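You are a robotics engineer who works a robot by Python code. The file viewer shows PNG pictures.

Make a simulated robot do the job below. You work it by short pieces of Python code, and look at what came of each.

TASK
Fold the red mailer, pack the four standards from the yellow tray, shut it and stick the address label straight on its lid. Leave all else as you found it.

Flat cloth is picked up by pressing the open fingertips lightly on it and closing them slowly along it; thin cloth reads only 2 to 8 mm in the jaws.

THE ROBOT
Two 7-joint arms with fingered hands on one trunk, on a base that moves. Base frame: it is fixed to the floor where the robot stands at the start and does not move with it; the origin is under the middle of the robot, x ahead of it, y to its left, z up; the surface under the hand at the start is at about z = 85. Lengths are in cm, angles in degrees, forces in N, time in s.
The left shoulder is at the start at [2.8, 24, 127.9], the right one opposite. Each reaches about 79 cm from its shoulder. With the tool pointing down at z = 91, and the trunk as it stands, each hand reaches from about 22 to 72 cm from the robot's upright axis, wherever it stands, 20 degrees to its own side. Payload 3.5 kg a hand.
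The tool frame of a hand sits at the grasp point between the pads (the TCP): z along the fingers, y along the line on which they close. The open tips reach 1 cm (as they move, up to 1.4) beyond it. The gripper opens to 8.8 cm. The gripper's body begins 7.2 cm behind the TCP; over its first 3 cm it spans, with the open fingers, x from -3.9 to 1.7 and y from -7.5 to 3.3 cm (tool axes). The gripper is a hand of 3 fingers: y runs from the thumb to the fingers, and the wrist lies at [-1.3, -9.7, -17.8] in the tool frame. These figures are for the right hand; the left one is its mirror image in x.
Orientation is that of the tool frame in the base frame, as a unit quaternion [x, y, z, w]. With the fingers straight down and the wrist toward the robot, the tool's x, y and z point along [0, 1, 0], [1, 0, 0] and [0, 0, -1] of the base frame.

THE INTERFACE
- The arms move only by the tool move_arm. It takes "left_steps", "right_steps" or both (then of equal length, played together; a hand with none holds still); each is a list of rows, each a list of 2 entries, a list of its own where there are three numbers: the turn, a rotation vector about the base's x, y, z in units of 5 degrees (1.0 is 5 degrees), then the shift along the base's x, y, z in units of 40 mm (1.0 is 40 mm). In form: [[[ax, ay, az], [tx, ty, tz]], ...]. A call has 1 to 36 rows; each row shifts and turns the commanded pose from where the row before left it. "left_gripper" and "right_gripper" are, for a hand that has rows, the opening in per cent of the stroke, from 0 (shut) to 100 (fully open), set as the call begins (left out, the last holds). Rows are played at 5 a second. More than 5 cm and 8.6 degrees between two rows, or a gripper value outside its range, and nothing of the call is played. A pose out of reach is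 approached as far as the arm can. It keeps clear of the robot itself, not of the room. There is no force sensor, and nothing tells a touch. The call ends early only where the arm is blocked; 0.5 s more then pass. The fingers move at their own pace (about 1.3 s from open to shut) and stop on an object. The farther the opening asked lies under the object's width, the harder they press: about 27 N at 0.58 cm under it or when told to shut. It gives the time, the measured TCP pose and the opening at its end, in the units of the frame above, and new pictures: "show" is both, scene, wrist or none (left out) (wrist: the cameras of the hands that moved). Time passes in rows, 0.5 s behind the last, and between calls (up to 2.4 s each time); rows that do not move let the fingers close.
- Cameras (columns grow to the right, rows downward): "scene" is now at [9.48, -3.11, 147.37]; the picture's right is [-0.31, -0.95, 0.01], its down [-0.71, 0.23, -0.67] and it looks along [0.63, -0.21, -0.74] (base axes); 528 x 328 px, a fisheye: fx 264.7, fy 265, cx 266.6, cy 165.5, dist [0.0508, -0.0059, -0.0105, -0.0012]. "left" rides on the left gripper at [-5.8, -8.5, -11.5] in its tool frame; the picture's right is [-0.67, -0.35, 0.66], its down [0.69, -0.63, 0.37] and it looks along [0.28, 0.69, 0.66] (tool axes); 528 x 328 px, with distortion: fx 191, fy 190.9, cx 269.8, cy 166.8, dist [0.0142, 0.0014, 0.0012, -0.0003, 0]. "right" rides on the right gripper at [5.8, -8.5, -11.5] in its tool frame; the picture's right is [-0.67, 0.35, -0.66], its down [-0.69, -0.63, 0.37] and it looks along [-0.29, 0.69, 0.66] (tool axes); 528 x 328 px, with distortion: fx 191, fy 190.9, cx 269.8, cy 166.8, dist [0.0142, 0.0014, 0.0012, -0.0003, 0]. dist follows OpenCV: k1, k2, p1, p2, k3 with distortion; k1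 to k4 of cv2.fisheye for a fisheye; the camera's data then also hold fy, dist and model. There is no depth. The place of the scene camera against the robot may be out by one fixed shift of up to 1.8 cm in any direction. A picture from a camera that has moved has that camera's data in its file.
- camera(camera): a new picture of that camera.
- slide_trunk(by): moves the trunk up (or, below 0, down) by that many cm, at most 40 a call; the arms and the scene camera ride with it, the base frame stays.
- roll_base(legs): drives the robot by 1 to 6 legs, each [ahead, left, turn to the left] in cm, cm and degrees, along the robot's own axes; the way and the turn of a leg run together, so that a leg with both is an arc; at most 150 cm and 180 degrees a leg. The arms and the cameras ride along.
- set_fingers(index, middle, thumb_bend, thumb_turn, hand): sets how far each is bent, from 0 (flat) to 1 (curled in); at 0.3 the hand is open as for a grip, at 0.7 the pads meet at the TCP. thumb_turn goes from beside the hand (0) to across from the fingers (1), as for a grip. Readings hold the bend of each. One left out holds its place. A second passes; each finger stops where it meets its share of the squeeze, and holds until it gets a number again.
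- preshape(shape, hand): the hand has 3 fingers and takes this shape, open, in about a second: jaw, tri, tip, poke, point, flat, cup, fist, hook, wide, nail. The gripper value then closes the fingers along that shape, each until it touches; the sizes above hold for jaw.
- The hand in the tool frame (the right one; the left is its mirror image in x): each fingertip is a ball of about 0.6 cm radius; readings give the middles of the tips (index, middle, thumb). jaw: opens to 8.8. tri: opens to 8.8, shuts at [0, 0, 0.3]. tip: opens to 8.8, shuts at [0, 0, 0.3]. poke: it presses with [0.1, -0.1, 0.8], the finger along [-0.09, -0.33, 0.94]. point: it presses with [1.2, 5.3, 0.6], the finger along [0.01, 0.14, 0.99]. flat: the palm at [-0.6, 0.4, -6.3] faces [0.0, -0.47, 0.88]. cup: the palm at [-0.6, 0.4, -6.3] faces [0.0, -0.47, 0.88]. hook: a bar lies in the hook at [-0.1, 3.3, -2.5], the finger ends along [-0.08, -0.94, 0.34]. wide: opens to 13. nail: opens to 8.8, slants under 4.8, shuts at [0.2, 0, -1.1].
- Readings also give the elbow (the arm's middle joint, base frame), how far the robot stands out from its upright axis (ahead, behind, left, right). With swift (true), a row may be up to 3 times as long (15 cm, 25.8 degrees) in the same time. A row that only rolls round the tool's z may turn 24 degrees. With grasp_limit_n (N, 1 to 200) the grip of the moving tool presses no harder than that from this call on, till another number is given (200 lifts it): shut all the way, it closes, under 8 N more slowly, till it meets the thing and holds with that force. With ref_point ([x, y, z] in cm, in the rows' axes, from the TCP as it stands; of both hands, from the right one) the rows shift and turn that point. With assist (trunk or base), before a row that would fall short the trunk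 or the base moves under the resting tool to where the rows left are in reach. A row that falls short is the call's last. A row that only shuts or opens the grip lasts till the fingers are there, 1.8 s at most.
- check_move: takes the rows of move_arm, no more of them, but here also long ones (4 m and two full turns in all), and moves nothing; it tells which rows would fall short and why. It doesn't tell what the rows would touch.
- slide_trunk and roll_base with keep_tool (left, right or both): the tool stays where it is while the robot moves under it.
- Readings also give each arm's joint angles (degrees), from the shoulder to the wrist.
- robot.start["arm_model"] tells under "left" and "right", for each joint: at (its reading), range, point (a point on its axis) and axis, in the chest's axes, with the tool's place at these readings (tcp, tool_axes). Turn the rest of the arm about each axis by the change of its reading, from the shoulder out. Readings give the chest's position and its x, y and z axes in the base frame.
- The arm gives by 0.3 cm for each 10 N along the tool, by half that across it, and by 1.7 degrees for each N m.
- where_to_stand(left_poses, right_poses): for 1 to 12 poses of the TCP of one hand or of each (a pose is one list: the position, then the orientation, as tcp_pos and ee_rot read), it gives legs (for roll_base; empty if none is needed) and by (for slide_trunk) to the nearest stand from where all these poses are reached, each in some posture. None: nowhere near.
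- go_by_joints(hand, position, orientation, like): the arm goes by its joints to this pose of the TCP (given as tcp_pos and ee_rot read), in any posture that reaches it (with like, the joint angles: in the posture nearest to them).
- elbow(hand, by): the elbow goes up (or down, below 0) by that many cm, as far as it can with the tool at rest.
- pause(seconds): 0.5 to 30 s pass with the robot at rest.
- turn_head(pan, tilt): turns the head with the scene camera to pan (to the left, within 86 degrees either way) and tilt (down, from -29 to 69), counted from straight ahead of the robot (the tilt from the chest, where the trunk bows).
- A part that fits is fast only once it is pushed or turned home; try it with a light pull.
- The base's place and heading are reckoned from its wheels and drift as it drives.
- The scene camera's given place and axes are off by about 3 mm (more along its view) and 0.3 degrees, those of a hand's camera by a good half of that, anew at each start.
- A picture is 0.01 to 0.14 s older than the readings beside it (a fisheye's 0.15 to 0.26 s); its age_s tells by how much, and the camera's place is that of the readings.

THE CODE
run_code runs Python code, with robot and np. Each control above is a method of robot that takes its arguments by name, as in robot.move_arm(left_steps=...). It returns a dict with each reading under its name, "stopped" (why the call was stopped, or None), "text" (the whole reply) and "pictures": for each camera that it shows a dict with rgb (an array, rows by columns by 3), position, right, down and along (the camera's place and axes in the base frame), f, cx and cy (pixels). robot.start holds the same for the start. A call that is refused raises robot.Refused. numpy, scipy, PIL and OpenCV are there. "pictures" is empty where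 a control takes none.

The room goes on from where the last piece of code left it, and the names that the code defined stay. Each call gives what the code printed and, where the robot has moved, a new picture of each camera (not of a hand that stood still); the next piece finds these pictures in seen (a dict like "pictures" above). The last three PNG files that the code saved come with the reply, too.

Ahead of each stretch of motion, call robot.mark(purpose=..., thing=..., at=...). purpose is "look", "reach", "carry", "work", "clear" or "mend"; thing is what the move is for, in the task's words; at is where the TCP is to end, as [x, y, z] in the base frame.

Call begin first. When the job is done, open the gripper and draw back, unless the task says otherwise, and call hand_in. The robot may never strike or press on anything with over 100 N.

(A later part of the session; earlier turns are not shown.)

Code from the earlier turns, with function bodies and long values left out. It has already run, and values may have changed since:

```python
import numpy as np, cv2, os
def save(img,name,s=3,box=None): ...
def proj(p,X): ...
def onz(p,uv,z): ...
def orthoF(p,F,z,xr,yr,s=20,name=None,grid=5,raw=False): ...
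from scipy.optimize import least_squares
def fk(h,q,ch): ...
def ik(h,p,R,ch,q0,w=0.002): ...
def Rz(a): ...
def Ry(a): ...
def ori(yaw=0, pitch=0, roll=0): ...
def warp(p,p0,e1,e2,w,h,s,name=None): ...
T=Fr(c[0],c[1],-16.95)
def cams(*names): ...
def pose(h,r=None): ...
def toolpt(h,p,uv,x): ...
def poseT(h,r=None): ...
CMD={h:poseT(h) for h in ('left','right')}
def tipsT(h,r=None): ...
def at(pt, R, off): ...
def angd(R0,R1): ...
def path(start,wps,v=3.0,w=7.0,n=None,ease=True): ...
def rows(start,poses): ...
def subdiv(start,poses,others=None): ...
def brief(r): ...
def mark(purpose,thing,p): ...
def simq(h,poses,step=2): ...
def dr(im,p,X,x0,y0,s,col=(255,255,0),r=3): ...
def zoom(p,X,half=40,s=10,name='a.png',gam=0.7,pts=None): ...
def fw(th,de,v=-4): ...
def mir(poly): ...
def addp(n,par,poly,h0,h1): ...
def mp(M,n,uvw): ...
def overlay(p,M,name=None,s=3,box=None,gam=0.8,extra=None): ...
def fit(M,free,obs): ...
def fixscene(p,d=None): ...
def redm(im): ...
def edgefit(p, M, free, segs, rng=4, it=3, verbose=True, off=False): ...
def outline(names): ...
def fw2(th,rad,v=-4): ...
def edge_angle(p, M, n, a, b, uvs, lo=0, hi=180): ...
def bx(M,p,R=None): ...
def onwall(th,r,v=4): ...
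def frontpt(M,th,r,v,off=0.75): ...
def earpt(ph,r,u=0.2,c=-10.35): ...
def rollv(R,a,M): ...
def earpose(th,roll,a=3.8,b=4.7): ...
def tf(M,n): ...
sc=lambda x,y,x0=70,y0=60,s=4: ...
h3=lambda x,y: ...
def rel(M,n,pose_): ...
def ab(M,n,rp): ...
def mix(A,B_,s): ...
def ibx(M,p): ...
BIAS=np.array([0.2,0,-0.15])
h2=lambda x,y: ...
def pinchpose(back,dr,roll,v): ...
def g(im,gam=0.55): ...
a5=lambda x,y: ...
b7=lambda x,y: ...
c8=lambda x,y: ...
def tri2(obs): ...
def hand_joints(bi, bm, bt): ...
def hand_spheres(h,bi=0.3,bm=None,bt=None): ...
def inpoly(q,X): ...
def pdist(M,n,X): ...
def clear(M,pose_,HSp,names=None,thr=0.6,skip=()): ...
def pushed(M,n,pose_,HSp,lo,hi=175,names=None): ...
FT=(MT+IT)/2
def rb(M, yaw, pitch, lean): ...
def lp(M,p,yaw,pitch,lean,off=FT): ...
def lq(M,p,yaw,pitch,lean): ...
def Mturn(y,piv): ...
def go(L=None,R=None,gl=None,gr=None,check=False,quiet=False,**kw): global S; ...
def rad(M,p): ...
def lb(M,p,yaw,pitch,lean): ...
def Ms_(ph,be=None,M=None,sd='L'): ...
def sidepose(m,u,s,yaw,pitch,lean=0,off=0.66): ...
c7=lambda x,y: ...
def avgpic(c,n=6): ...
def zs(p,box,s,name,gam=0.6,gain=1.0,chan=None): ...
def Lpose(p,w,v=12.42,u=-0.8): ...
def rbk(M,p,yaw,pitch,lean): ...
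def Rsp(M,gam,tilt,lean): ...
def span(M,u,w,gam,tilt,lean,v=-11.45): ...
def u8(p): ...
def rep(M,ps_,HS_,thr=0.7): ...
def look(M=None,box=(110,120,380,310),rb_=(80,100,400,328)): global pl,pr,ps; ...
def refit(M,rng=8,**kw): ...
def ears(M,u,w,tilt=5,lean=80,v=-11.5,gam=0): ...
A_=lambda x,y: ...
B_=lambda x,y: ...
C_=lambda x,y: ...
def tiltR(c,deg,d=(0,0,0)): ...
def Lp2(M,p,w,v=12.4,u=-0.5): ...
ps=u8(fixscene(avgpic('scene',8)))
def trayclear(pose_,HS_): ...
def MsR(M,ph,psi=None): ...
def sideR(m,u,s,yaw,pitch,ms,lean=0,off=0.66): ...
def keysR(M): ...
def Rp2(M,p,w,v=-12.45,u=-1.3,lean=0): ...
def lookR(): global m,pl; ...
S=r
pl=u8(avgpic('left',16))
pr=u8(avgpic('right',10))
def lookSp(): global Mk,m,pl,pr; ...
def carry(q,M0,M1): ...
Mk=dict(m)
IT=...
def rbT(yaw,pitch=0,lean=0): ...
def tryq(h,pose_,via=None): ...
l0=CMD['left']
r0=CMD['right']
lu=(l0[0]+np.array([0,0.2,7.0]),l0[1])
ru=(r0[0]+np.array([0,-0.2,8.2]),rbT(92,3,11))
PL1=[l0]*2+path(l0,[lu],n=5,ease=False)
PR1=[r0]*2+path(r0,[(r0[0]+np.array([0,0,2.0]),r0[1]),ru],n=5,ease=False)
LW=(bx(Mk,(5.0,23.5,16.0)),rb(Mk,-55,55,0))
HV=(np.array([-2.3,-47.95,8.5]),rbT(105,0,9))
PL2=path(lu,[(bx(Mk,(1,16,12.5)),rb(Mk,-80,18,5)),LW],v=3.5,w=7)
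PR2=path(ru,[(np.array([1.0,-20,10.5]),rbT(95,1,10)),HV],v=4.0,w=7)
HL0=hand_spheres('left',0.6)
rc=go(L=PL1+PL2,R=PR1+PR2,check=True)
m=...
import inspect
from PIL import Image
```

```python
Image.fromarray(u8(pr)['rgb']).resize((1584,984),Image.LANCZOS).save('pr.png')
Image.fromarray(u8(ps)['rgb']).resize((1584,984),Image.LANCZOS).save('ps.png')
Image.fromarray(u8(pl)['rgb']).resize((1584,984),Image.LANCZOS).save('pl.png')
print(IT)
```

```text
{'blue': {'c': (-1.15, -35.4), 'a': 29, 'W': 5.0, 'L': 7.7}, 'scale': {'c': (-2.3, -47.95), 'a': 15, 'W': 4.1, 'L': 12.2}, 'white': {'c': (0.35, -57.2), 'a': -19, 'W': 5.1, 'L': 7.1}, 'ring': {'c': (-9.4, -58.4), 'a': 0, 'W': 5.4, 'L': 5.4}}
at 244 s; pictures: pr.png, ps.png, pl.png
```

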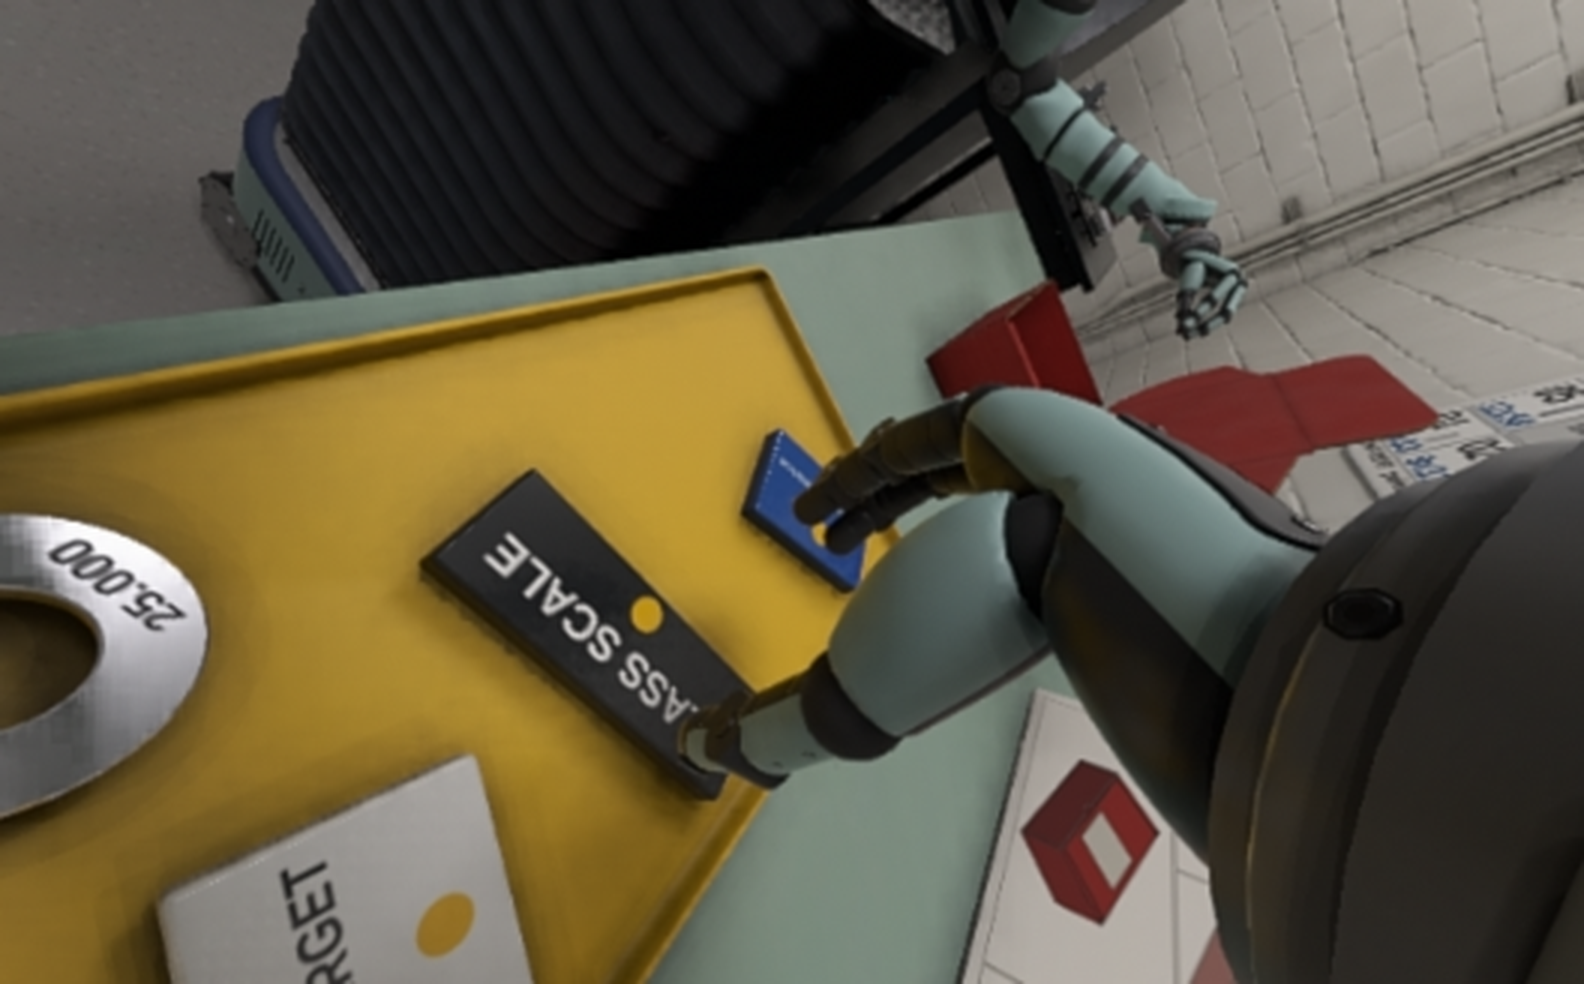

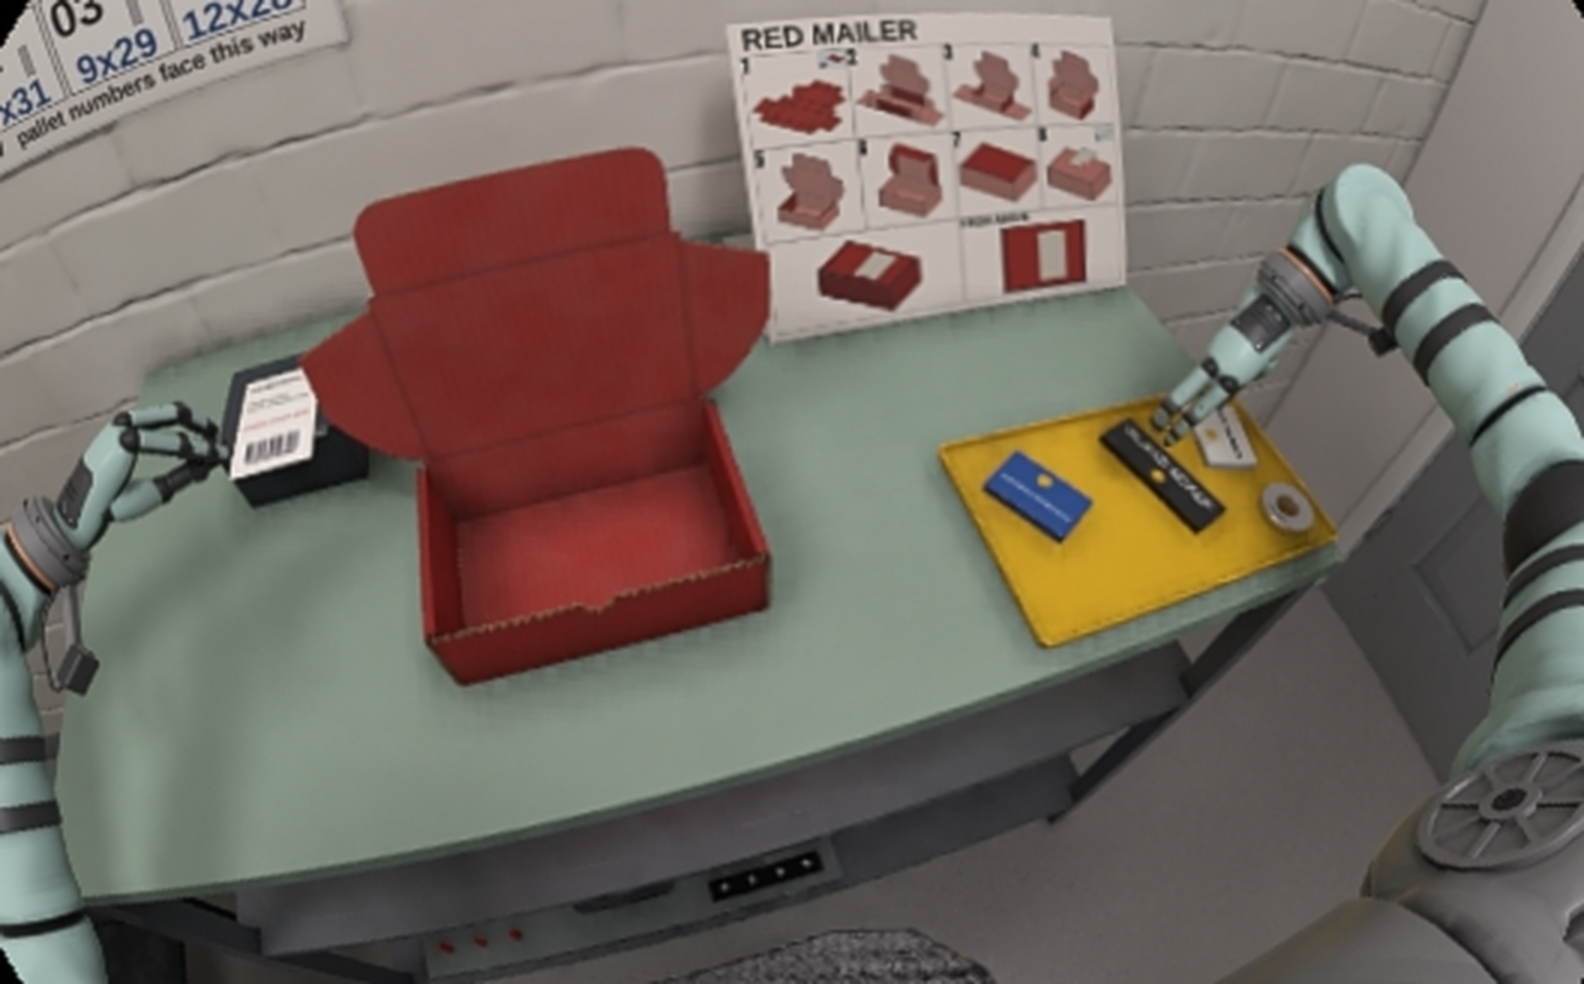

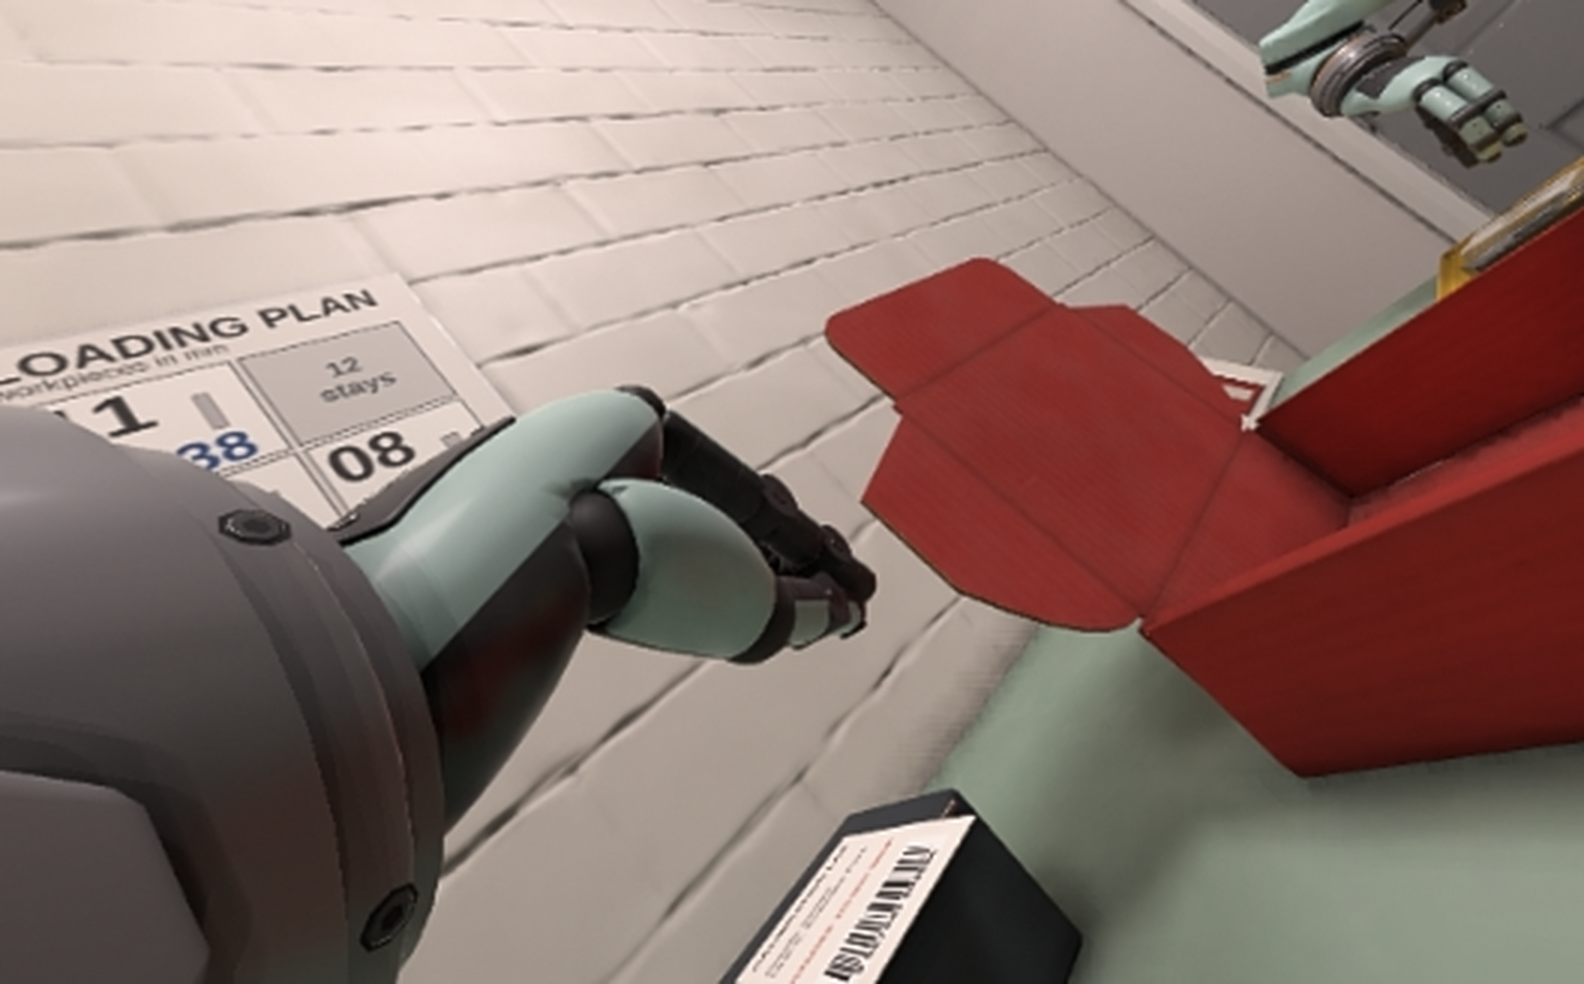

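```python
ps_a,pr_a,pl_a=ps,pr,pl
zs(ps,(310,120,450,220),11,'a.png',gam=0.7)
zs(pr,(120,130,300,280),9,'b.png',gam=0.6)
a=orthoF(ps,T,1.5,(-15,8),(-63,-29),s=28); b=orthoF(pr,T,1.5,(-15,8),(-63,-29),s=28)
Image.fromarray(np.vstack([a,b])).save('c.png')
```

```text
at 244 s; pictures: a.png, b.png, c.png
```

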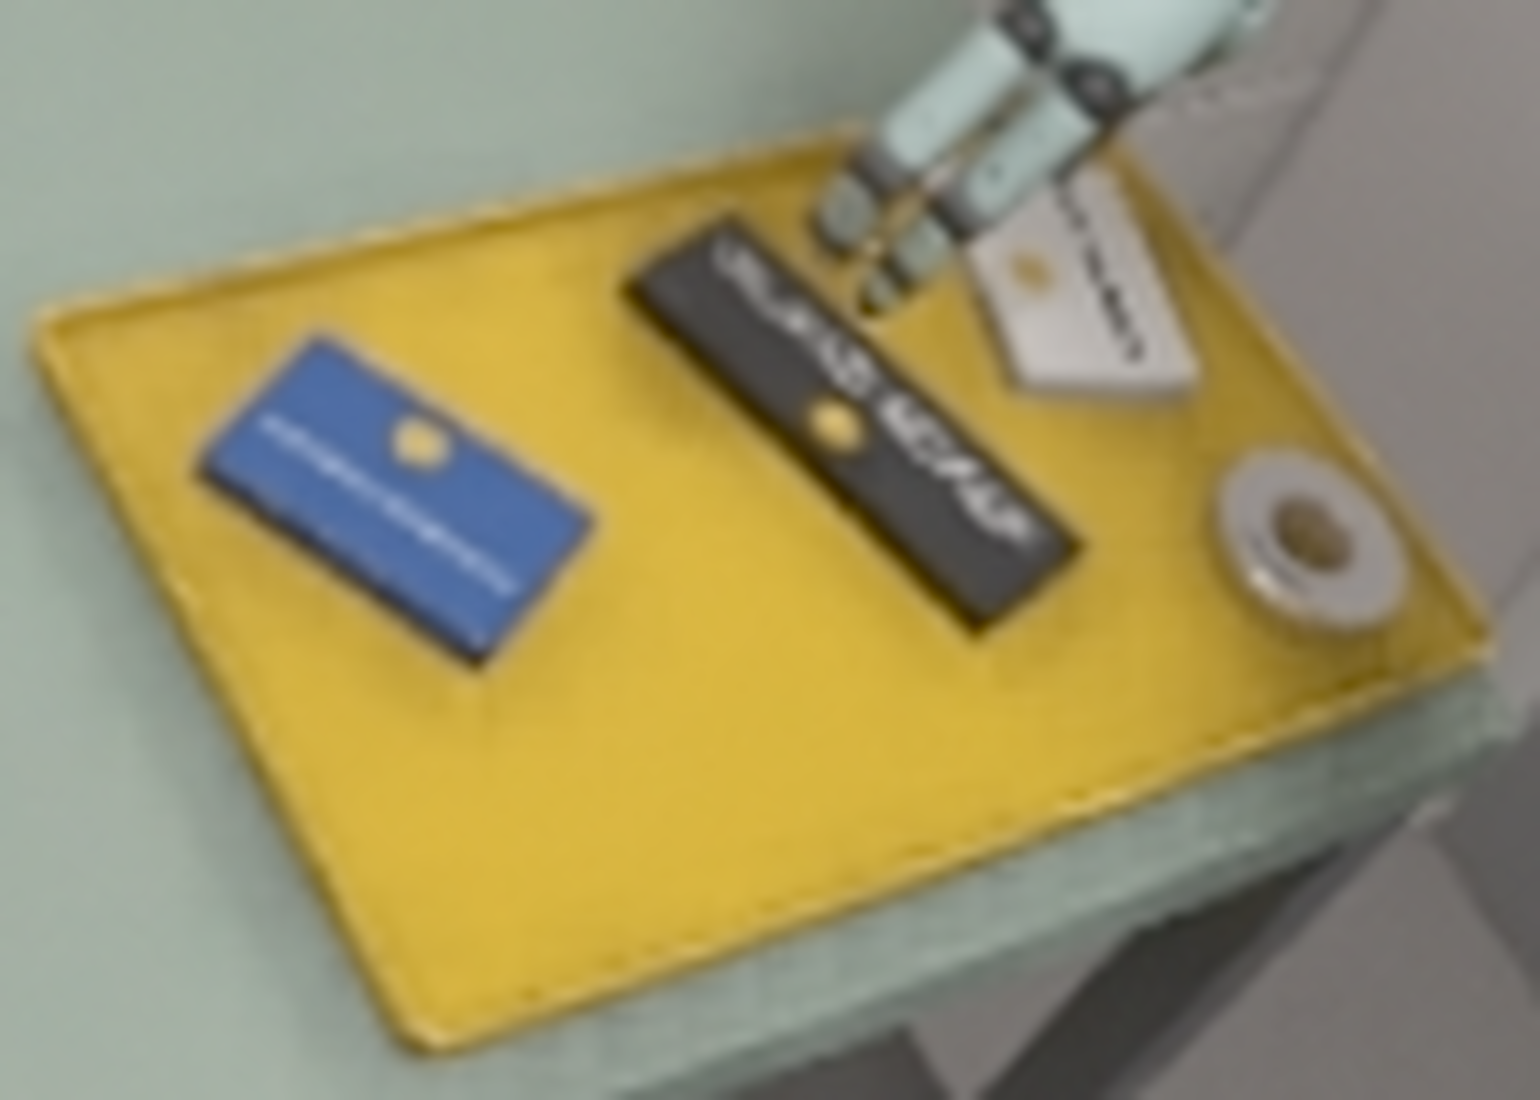

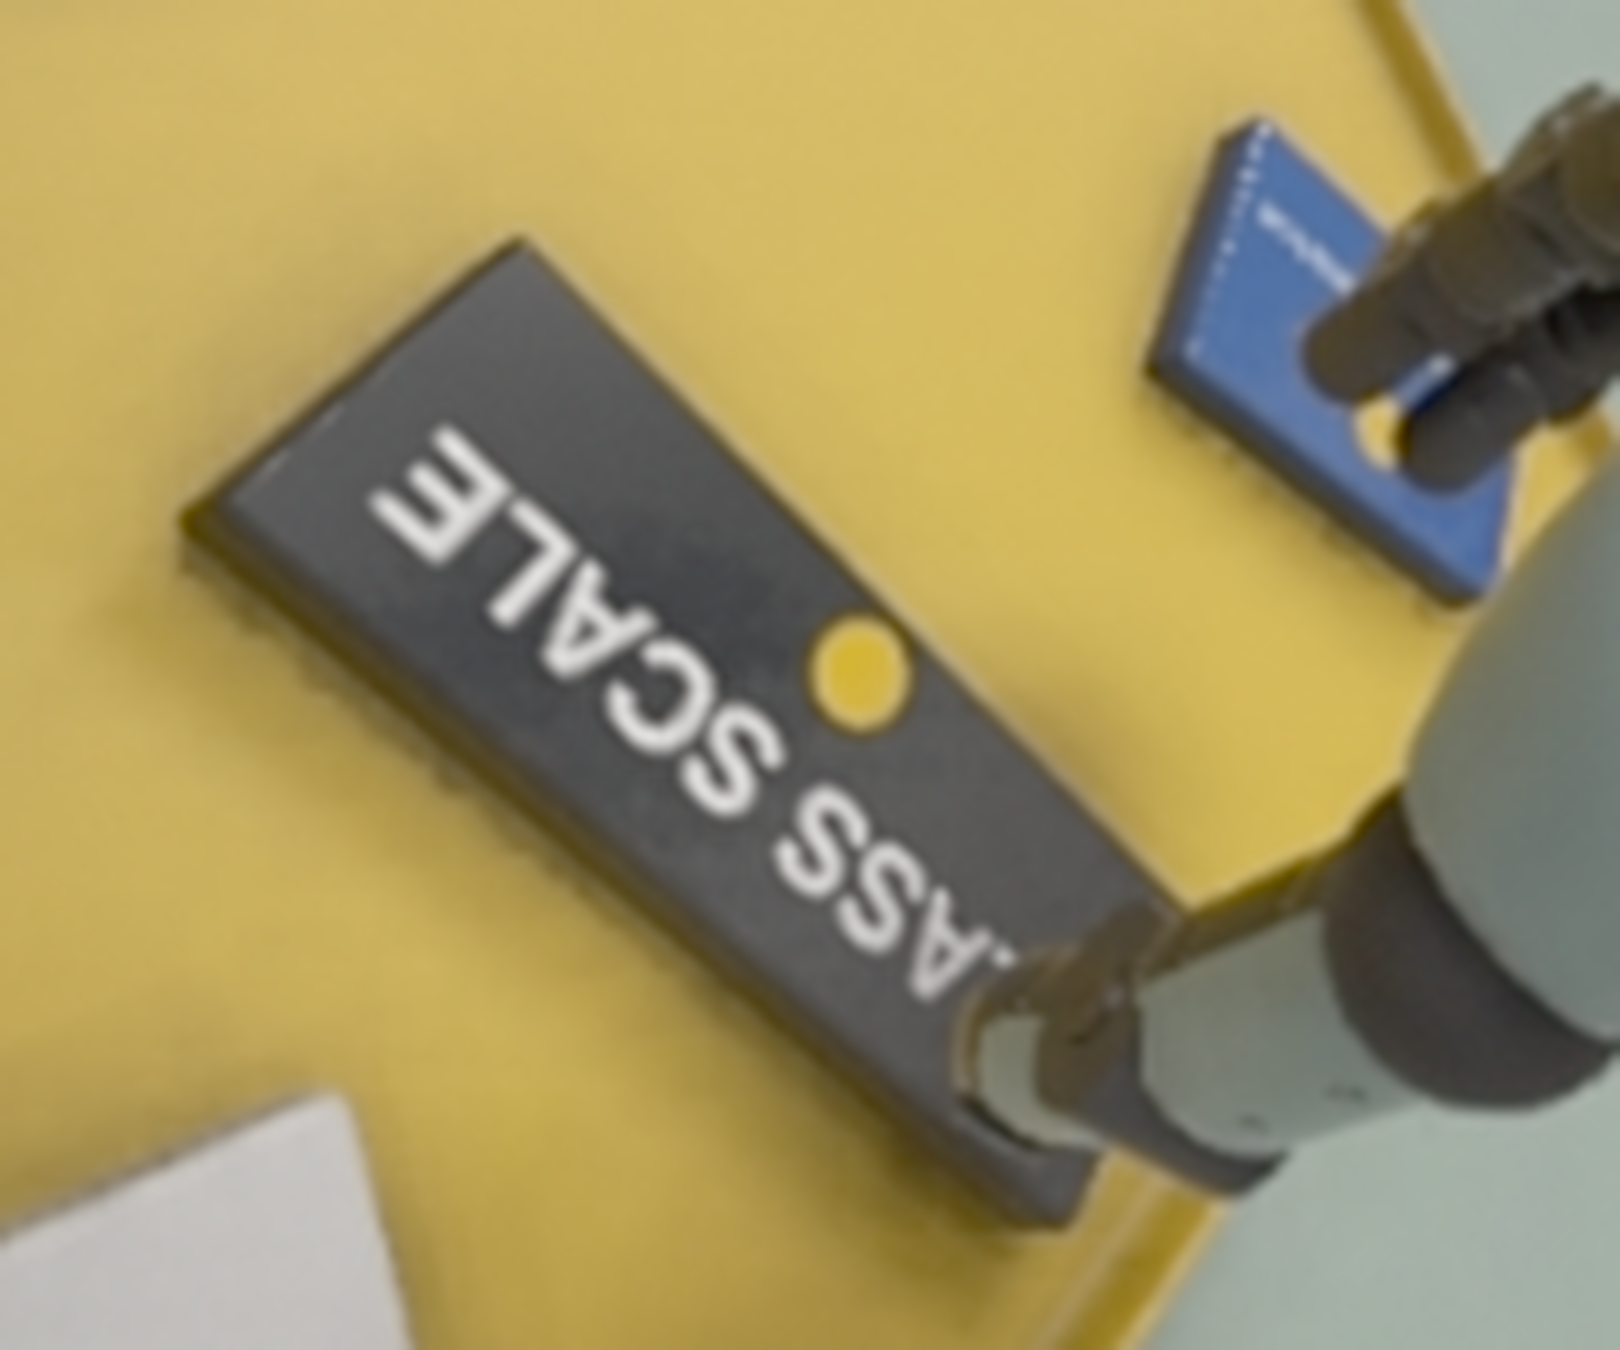

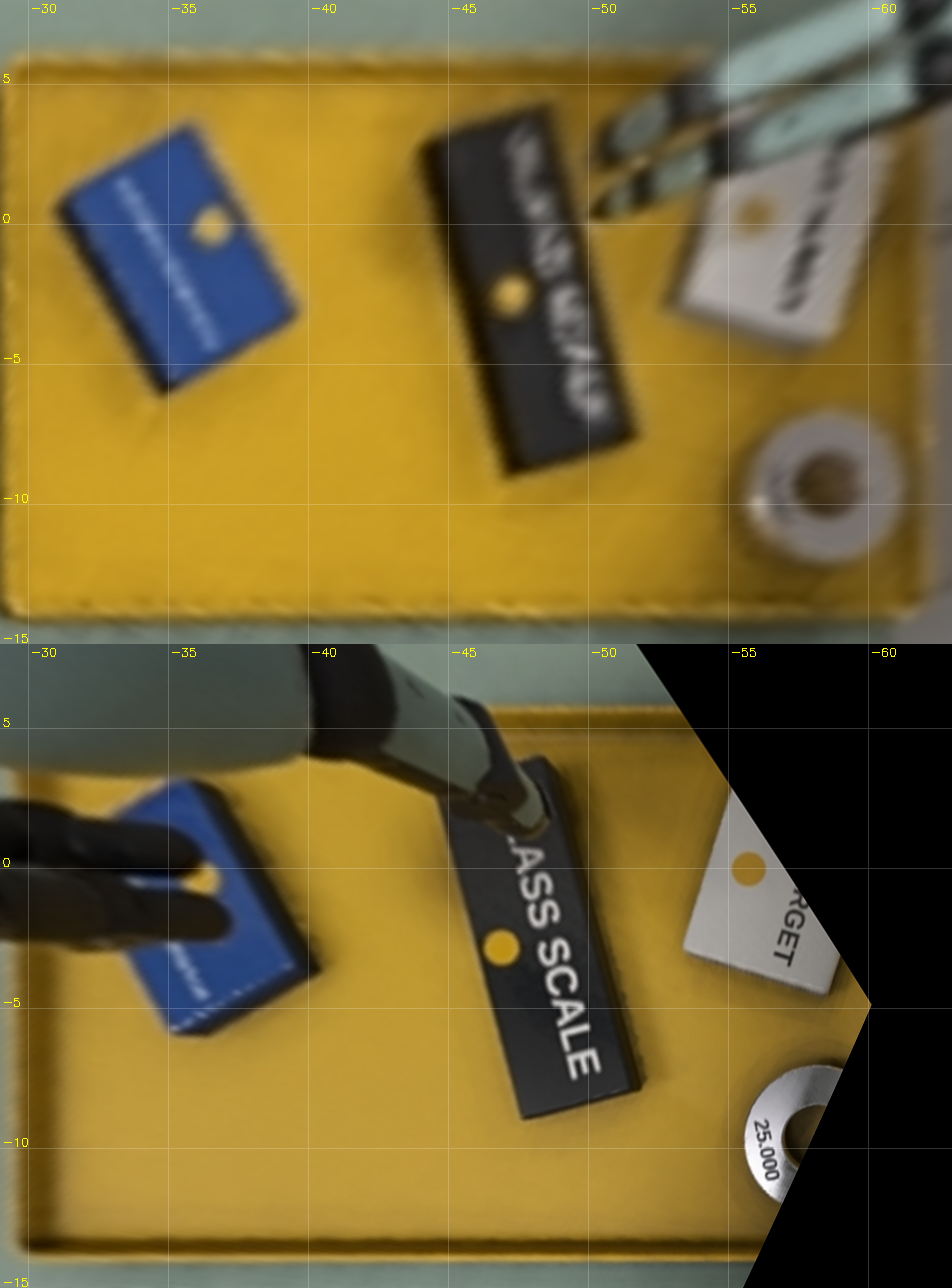

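```python
A=lambda x,y:sc(x,y,310,120,11); B=lambda x,y:sc(x,y,120,130,9); C3=lambda x,y:sc(x,y,0,0,3)
print('scale dot',tri2([(ps,A(835,425)),(pr,B(860,673))]))
print('white dot',tri2([(ps,A(1030,272)),(pr,C3(445,925))]))
print('blue dot',tri2([(ps,A(420,443)),(pr,B(1388,432))]))
print('scale FR top',tri2([(ps,A(1086,545)),(pr,B(222,497))]))
print('scale FL top',tri2([(ps,A(990,612)),(pr,B(525,236))]))
print('scale RR top',tri2([(ps,A(730,208)),(pr,B(1065,1228))]))
print('white FL top',tri2([(ps,A(1015,383)),(pr,B(343,1092))]))
print('white FR top',tri2([(ps,A(1200,385)),(pr,C3(160,900))]))
print('blue FR top',tri2([(ps,A(598,520)),(pr,B(1185,355))]))
print('blue FL top',tri2([(ps,A(487,648)),(pr,B(1268,118))]))
print('blue RR top',tri2([(ps,A(318,330)),(pr,B(1497,583))]))
# heights from right cam
def hgt(p,top,bot,z):
    X=T.l(onz(p,top,85+z)); r=least_squares(lambda h:proj(p,T.w([X[0],X[1],h[0]]))-np.array(bot),[0.3]); return X.round(2),r.x.round(2),r.fun.round(2)
print(hgt(pr,B(222,497),B(180,520),1.3))
print(hgt(pr,B(1185,355),B(1143,372),1.5))
print(T.l(pr['position']), poseT('right')[0])
```

```text
scale dot (array([ -2.86, -47.03,   1.7 ]), np.float64(0.606699677511898))
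white dot (array([ -0.04, -55.76,   1.59]), np.float64(0.7394466398916393))
blue dot (array([ -0.36, -36.37,   1.78]), np.float64(0.31466265032727847))
scale FR top (array([ -7.88, -51.57,   1.74]), np.float64(0.3960515232054149))
scale FL top (array([ -8.89, -47.76,   1.78]), np.float64(0.7263636379058482))
scale RR top (array([  4.01, -48.39,   1.54]), np.float64(1.0939375625924015))
white FL top (array([ -2.77, -53.28,   1.25]), np.float64(0.4118930739040536))
white FR top (array([ -4.48, -58.5 ,   1.54]), np.float64(0.31843824128426945))
blue FR top (array([ -3.47, -39.58,   1.59]), np.float64(0.39846813668751224))
blue FL top (array([ -5.82, -35.17,   1.66]), np.float64(0.3043414011252139))
blue RR top (array([  3.17, -35.56,   1.76]), np.float64(0.9538776472645054))
(array([ -7.91, -51.4 ,   1.3 ]), array([0.19]), array([0.04, 0.07]))
(array([ -3.48, -39.5 ,   1.5 ]), array([0.56]), array([-0.06, -0.17]))
[ -7.51 -58.07  19.13] [ -2.36 -48.06   8.62]
at 244 s; pictures: none, as the robot has not moved
```

```python
Mk=dict(m)
IT['scale'].update(c=(-2.44,-48.05),a=15,W=3.95,L=12.3,top=1.7)
IT['blue'].update(c=(-1.33,-35.37),a=29.5,W=5.0,L=7.76,top=1.65)
for b in (0.3,0.4,0.45,0.5,0.55,0.6,0.7):
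    J=hand_joints(b,b,b); print(b,[np.round(j[-1],2) for j in J])
print({k:v for k,v in S.items() if k not in('pictures','text')})
print(Mk); print(BIAS, FT)
```

```text
0.3 [array([0.54, 4.95, 0.17]), array([-0.87,  4.98,  0.28]), array([ 0. , -4.9,  0.1])]
0.4 [array([0.53, 3.86, 0.2 ]), array([-0.88,  3.88,  0.29]), array([ 0.  , -3.85,  0.15])]
0.45 [array([0.52, 3.32, 0.22]), array([-0.88,  3.34,  0.29]), array([ 0.  , -3.32,  0.18])]
0.5 [array([0.52, 2.78, 0.24]), array([-0.88,  2.79,  0.29]), array([ 0. , -2.8,  0.2])]
0.55 [array([0.52, 2.23, 0.25]), array([-0.89,  2.24,  0.29]), array([ 0.  , -2.27,  0.23])]
0.6 [array([0.51, 1.69, 0.27]), array([-0.89,  1.69,  0.3 ]), array([ 0.  , -1.75,  0.25])]
0.7 [array([0.5, 0.6, 0.3]), array([-0.9,  0.6,  0.3]), array([ 0. , -0.7,  0.3])]
{'stopped': None, 't': 241.7, 'left_tcp_pos': [67.4, -11.42, 101.32], 'left_ee_rot': [0.877, 0.142, 0.075, 0.453], 'left_finger_gap': 0.0, 'left_shape': 'jaw', 'left_bend': [0.7, 0.71, 0.7, 1.0], 'left_fingertips': [[-0.47, 0.36, 0.41], [1.0, 0.25, 0.35], [0.21, -0.15, 0.17]], 'left_joint angles': [22.6, 30.7, 11.7, 95.8, 123.2, -69.1, -41.4], 'left_elbow': [35.84, 13.89, 93.87], 'right_tcp_pos': [36.72, -77.39, 93.62], 'right_ee_rot': [0.018, 0.997, 0.001, 0.076], 'right_finger_gap': 6.29, 'right_shape': 'wide', 'right_bend': [0.42, 0.42, 0.41, 0.99], 'right_fingertips': [[0.45, 3.73, 0.31], [-0.97, 3.69, 0.26], [0.01, -3.77, 0.33]], 'right_joint angles': [31.9, 73.6, -15.5, 67.5, 154.7, -123.6, -68.3], 'right_elbow': [9.7, -72.12, 110.64], "left joints allow a turn about the tool's z of": [210.0, -140.0], "right joints allow a turn about the tool's z of": [90.0, -150.0], 'trunk travel left (down, up)': [-25.2, 20.2], 'robot x, y, heading': [9.07, -18.56, -16.8], 'stands out': [56.1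, 26.4, 46.1, 64.0], 'chest position': [9.65, -18.67, 117.55], 'chest axes': [[0.9516, -0.2859, -0.1124], [0.2878, 0.9577, 0.0006], [0.1074, -0.033, 0.9937]], 'head pan, tilt': [-18.1, 46.3]}
{'u': 3.172341467295318, 'v': 0.3328665837505032, 'yaw': 1.129489633556234, 'front': 88.5, 'back': 89.02104642633118, 'lid': -6.941685600427593, 'tuck': 2.8037052387184573, 'efL': 90, 'ebL': 90, 'sideL': 90, 'spL': 82, 'inL': 98, 'flL': 0.0, 'efR': 90, 'ebR': 90, 'sideR': 90, 'spR': 80, 'inR': 100, 'flR': 0.0, 'w': 0.05, 'tx': 0, 'ty': 0}
[ 0.2   0.   -0.15] [0.16 4.96 0.23]
at 244 s; pictures: none, as the robot has not moved
```

```python
Rg=rbT(105,0,9)
g=np.array([-2.35,-48.0,1.45])
mark('reach','glass scale (standard)',g)
r=go(R=path(CMD['right'],[(g,Rg)],v=1.8))
r=go(R=[CMD['right']],gr=0,grasp_limit_n=12)
look(); zs(pr,(60,60,400,328),4,'a.png',gam=0.7); zs(ps,(310,120,450,220),9,'b.png',gam=0.7)
```

```text
t 245.4 stopped: None
left tcp [ 7.76 23.98 16.31] err [-0.05  0.05  0.31] ang 0.5 gap 0.0 q [ 23.  31.  12.  96. 123. -69. -41.]
    tips [[7.51, 23.16, 16.27], [8.82, 24.21, 16.31], [7.92, 23.98, 16.15]] bend [0.7, 0.71, 0.7, 1.0]
right tcp [ -2.49 -48.09   1.52] err [-0.14 -0.09  0.07] ang 0.5 gap 6.29 q [  30.   66.  -15.   62.  145. -120.  -77.]
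    tips [[-3.83, -44.58, 1.16], [-2.46, -44.27, 1.43], [-1.49, -51.72, 1.17]] bend [0.42, 0.42, 0.41, 0.99]
t 247.3 stopped: None
left tcp [ 7.76 23.98 16.32] err [-0.05  0.05  0.32] ang 0.4 gap 0.0 q [ 23.  31.  12.  96. 123. -69. -41.]
    tips [[7.51, 23.16, 16.28], [8.82, 24.21, 16.32], [7.92, 23.98, 16.16]] bend [0.7, 0.71, 0.7, 1.0]
right tcp [ -2.49 -48.09   1.57] err [-0.14 -0.09  0.12] ang 0.4 gap 3.46 q [  30.   66.  -15.   62.  145. -120.  -77.]
    tips [[-3.48, -46.15, 1.1], [-2.15, -45.8, 1.43], [-1.75, -50.63, 1.24]] bend [0.55, 0.55, 0.52, 1.0]
at 248 s; pictures: scene, right, a.png, b.png
```

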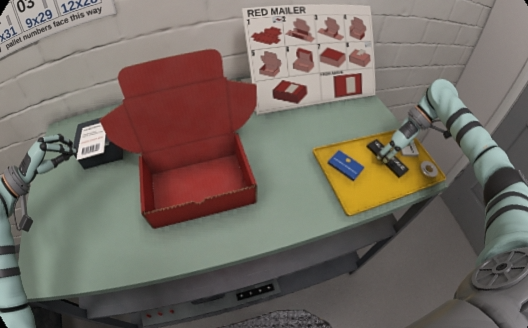

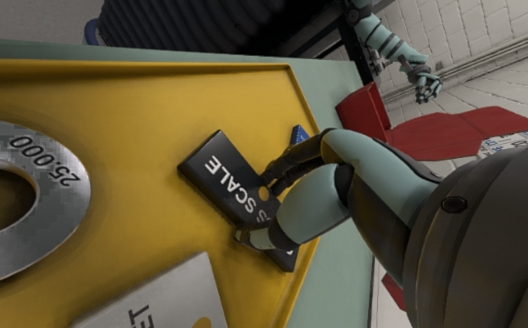

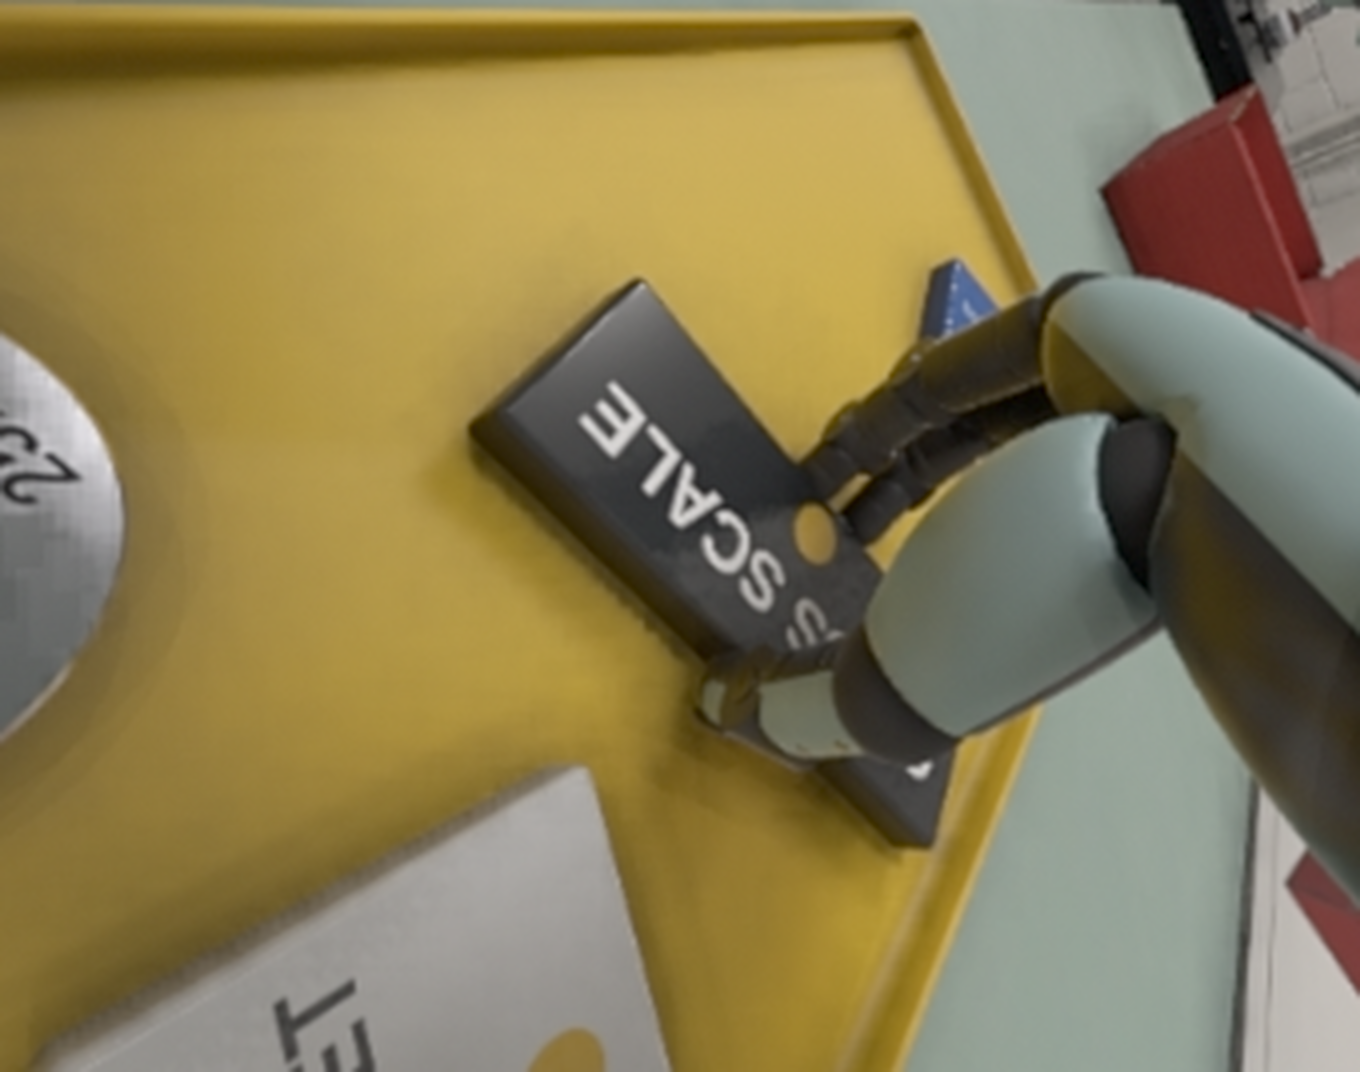

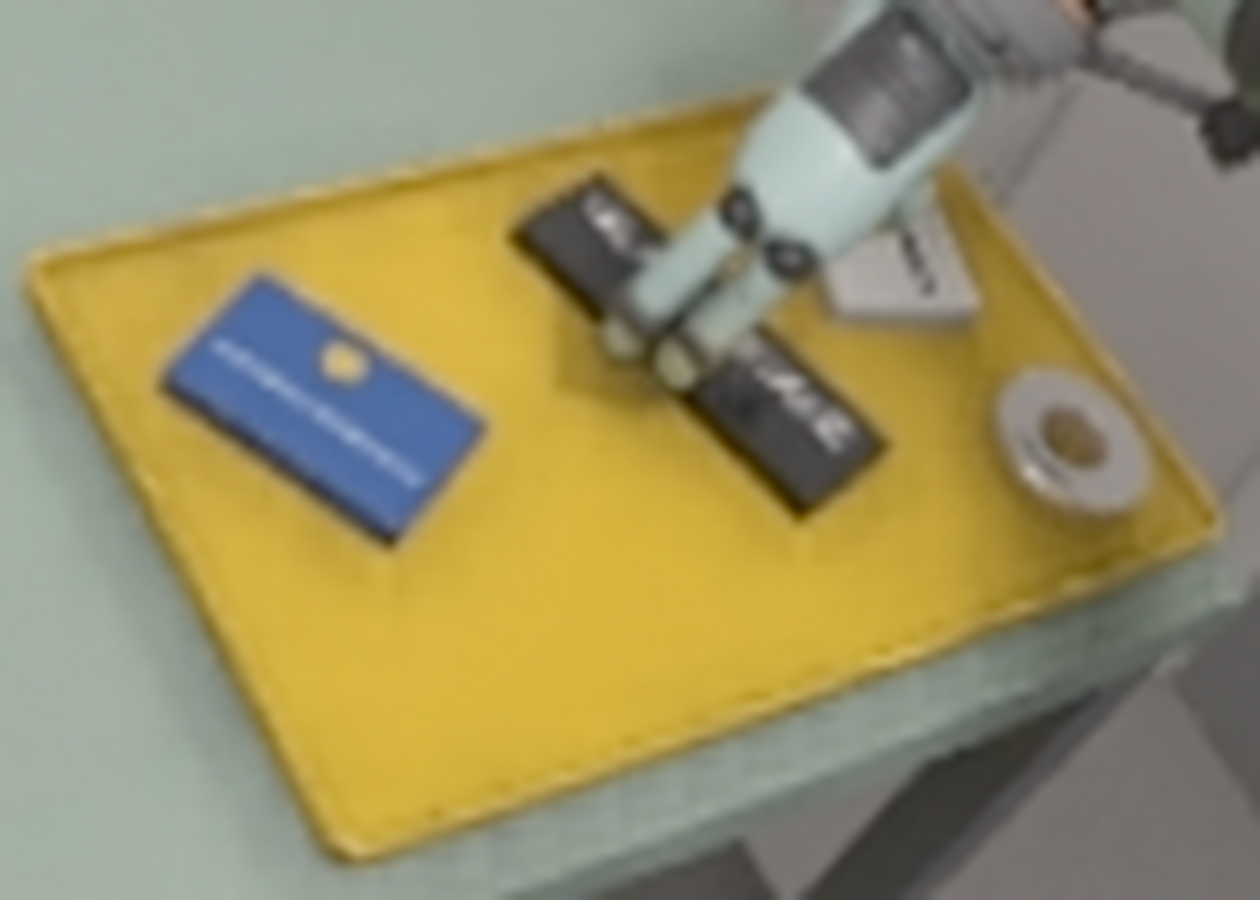

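```python
pr_b=pr
A2=lambda x,y:sc(x,y,60,60,4)
print('scale FR bot',tri2([(pr_a,B(180,520)),(pr,A2(468,428))]))
print('scale FR top',tri2([(pr_a,B(222,497)),(pr,A2(503,412))]))
print('white FL top',tri2([(pr_a,B(343,1092)),(pr,A2(585,768))]))
print('white FR top',tri2([(pr_a,C3(160,900)),(pr,A2(38,1062))]))
print(hgt(pr,A2(503,412),A2(468,428),1.7))
a=orthoF(pr,T,1.7,(-15,8),(-63,-40),s=30,name='a.png')
HS=hand_spheres('right',0.5)
Rp=rbT(90+Mk['yaw'],0,9)
pl_=bx(Mk,(0.3,6.0,0)); pl_[2]=1.2
wps=[(CMD['right'][0]+[0,0.3,3.5],Rg),(np.array([0.5,-36,10.5]),rbT(100,0,9)),(np.array([3.3,-15,12.0]),Rp),(pl_+[0,-3,9.5],Rp),(pl_+[0,0,5.5],Rp),(pl_,Rp)]
P=path(CMD['right'],wps,v=3.2)
for q in P: print(q[0].round(1),clear(Mk,q,HS,thr=1.2))
simq('right',P,3)
go(R=P,check=True)
```

```text
scale FR bot (array([ -7.94, -51.02,  -0.88]), np.float64(0.08490408263497784))
scale FR top (array([ -7.9 , -51.06,   0.37]), np.float64(0.22351444888670358))
white FL top (array([ -2.54, -53.14,   0.6 ]), np.float64(1.0850705987038225))
white FR top (array([ -4.11, -58.63,  -0.55]), np.float64(1.7562724467936448))
(array([ -7.85, -51.87,   1.7 ]), array([0.64]), array([0.4 , 0.71]))
[ -2.4 -47.9   3.4] []
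[ -2.3 -47.7   5. ] []
[ -2.2 -47.    6.2] []
[ -1.9 -45.6   7.3] []
[ -1.3 -43.5   8.4] []
[ -0.6 -40.7   9.4] []
[  0.2 -37.7  10.2] []
[  0.7 -34.8  10.7] []
[  1.3 -31.8  11. ] []
[  1.9 -28.5  11.4] []
[  2.4 -25.   11.6] []
[  2.9 -21.4  11.8] []
[  3.2 -17.8  12. ] []
[  3.3 -14.2  12. ] []
[  3.3 -10.5  11.9] []
[ 3.3 -6.8 11.8] []
[ 3.3 -3.4 11.6] []
[ 3.4 -0.5 11.3] []
[ 3.4  1.9 11. ] []
[ 3.4  3.8 10.5] []
[3.4 5.6 8.7] []
[3.4 6.3 6.7] []
[3.4 6.3 4.9] ['sideL/middleP 0.93', 'spL/middleP 0.42', 'inL/middleP 0.34']
[3.4 6.3 3.1] ['efL/middleP 1.20', 'ebL/middleP 0.54', 'sideL/middleP 0.84', 'spL/middleP 0.70', 'inL/middleP 0.25']
[3.4 6.3 1.2] ['base/indexD 0.01', 'efL/middleP 1.12', 'ebL/middleP 0.49', 'sideL/middleP 0.84', 'inL/middleP 0.25', 'table/indexD 0.29']
2 [  30.   70.  -15.   67.  150. -120.  -71.] err 0.00 elbow [-29. -50.  24.] wrist [ -1. -57.  24.]
5 [  33.   71.  -16.   80.  147. -113.  -60.] err 0.00 elbow [-29. -50.  25.] wrist [ -0. -51.  27.]
8 [  38.   66.  -19.   91.  138. -103.  -46.] err 0.00 elbow [-26. -49.  24.] wrist [  1. -42.  29.]
11 [ 46.  57. -26.  98. 125. -95. -30.] err 0.00 elbow [-22. -45.  22.] wrist [  2. -31.  30.]
14 [ 55.  46. -34. 101. 112. -91. -15.] err 0.00 elbow [-17. -40.  21.] wrist [  2. -20.  30.]
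17 [ 62.  33. -41.  95. 101. -88.  -8.] err 0.00 elbow [-14. -33.  20.] wrist [  2. -10.  29.]
20 [ 64.  23. -45.  88.  94. -84.  -7.] err 0.00 elbow [-13. -28.  19.] wrist [ 2. -4. 26.]
23 [ 59.  20. -47.  83.  88. -79. -14.] err 0.00 elbow [-14. -26.  17.] wrist [ 2. -3. 21.]
24 [ 57.  19. -47.  81.  86. -77. -17.] err 0.00 elbow [-15. -26.  16.] wrist [ 2. -3. 19.]
right 25 rows; max step 3.7 cm 1.5 deg
every row is in reach
right fingertips at the last pose, as now bent (base frame): [[58.1, -24.9, 86.0], [59.4, -25.2, 86.2], [57.2, -29.8, 86.1]]
at 250 s; pictures: scene, a.png
```

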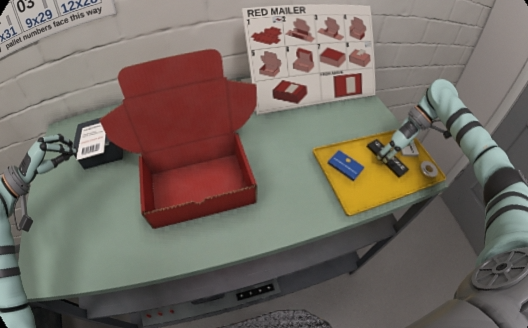

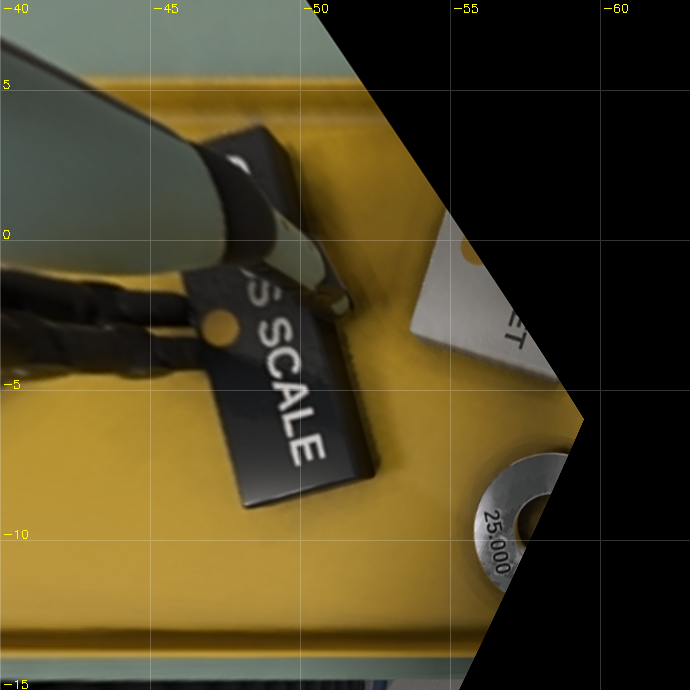

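```python
def hs(gap,ex=0): # spheres at a tip gap
    b=0.7-(gap+ex)/ (8.7/0.4); return hand_spheres('right',b)
for nm,c,gap,hd in [('scale',(0.3,5.5),3.9,90),('scale',(0.3,5.3),3.9,90),('blue',(-2.7,-0.7),5.0,90),('white',(3.3,-6.2),5.4,90),('white',(3.3,-5.9),5.4,90)]:
    for w in (1.2,3,5,7):
        p=bx(Mk,(*c,0)); p[2]=w
        print(nm,c,w,clear(Mk,(p,rbT(hd+Mk['yaw'],0,9)),hs(gap,0.7),thr=0.9,skip=('base',)))
print([np.round(j,1).tolist() for j in hand_joints(0.42,0.42,0.42)])
```

```text
scale (0.3, 5.5) 1.2 ['inL/middleP 0.67', 'table/indexD 0.29']
scale (0.3, 5.5) 3 ['inL/middleP 0.67']
scale (0.3, 5.5) 5 ['spL/middleP 0.87', 'inL/middleP 0.79']
scale (0.3, 5.5) 7 []
scale (0.3, 5.3) 1.2 ['inL/middleP 0.87', 'table/indexD 0.29']
scale (0.3, 5.3) 3 ['inL/middleP 0.87']
scale (0.3, 5.3) 5 []
scale (0.3, 5.3) 7 []
blue (-2.7, -0.7) 1.2 ['table/indexD 0.31']
blue (-2.7, -0.7) 3 []
blue (-2.7, -0.7) 5 []
blue (-2.7, -0.7) 7 []
white (3.3, -6.2) 1.2 ['ebR/thumbP 0.31', 'sideR/thumbP 0.66', 'spR/thumbP 0.56', 'inR/thumbP 0.07', 'table/indexD 0.31']
white (3.3, -6.2) 3 ['ebR/thumbM 0.39', 'sideR/thumbP 0.66', 'spR/thumbP 0.16', 'inR/thumbP 0.07']
white (3.3, -6.2) 5 ['ebR/thumbM 0.57', 'sideR/thumbM 0.86', 'spR/thumbM 0.37', 'inR/thumbM 0.27']
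white (3.3, -6.2) 7 ['ebR/thumbD 0.73', 'spR/thumbD 0.56', 'inR/thumbD 0.45']
white (3.3, -5.9) 1.2 ['ebR/thumbP 0.61', 'spR/thumbP 0.86', 'inR/thumbP 0.37', 'table/indexD 0.31']
white (3.3, -5.9) 3 ['ebR/thumbM 0.68', 'spR/thumbP 0.46', 'inR/thumbP 0.37']
white (3.3, -5.9) 5 ['ebR/thumbM 0.87', 'spR/thumbM 0.67', 'inR/thumbM 0.57']
white (3.3, -5.9) 7 ['spR/thumbD 0.85', 'inR/thumbD 0.75']
[[[1.1, 2.1, -7.0], [0.8, 3.5, -3.0], [0.6, 3.5, -1.1], [0.5, 3.6, 0.2]], [[-1.0, 2.4, -7.1], [-1.0, 4.4, -3.0], [-0.9, 3.8, -1.1], [-0.9, 3.7, 0.3]], [[1.0, -2.5, -8.0], [0.3, -3.7, -4.4], [0.0, -3.6, -1.2], [0.0, -3.6, 0.2]]]
at 250 s; pictures: none, as the robot has not moved
```

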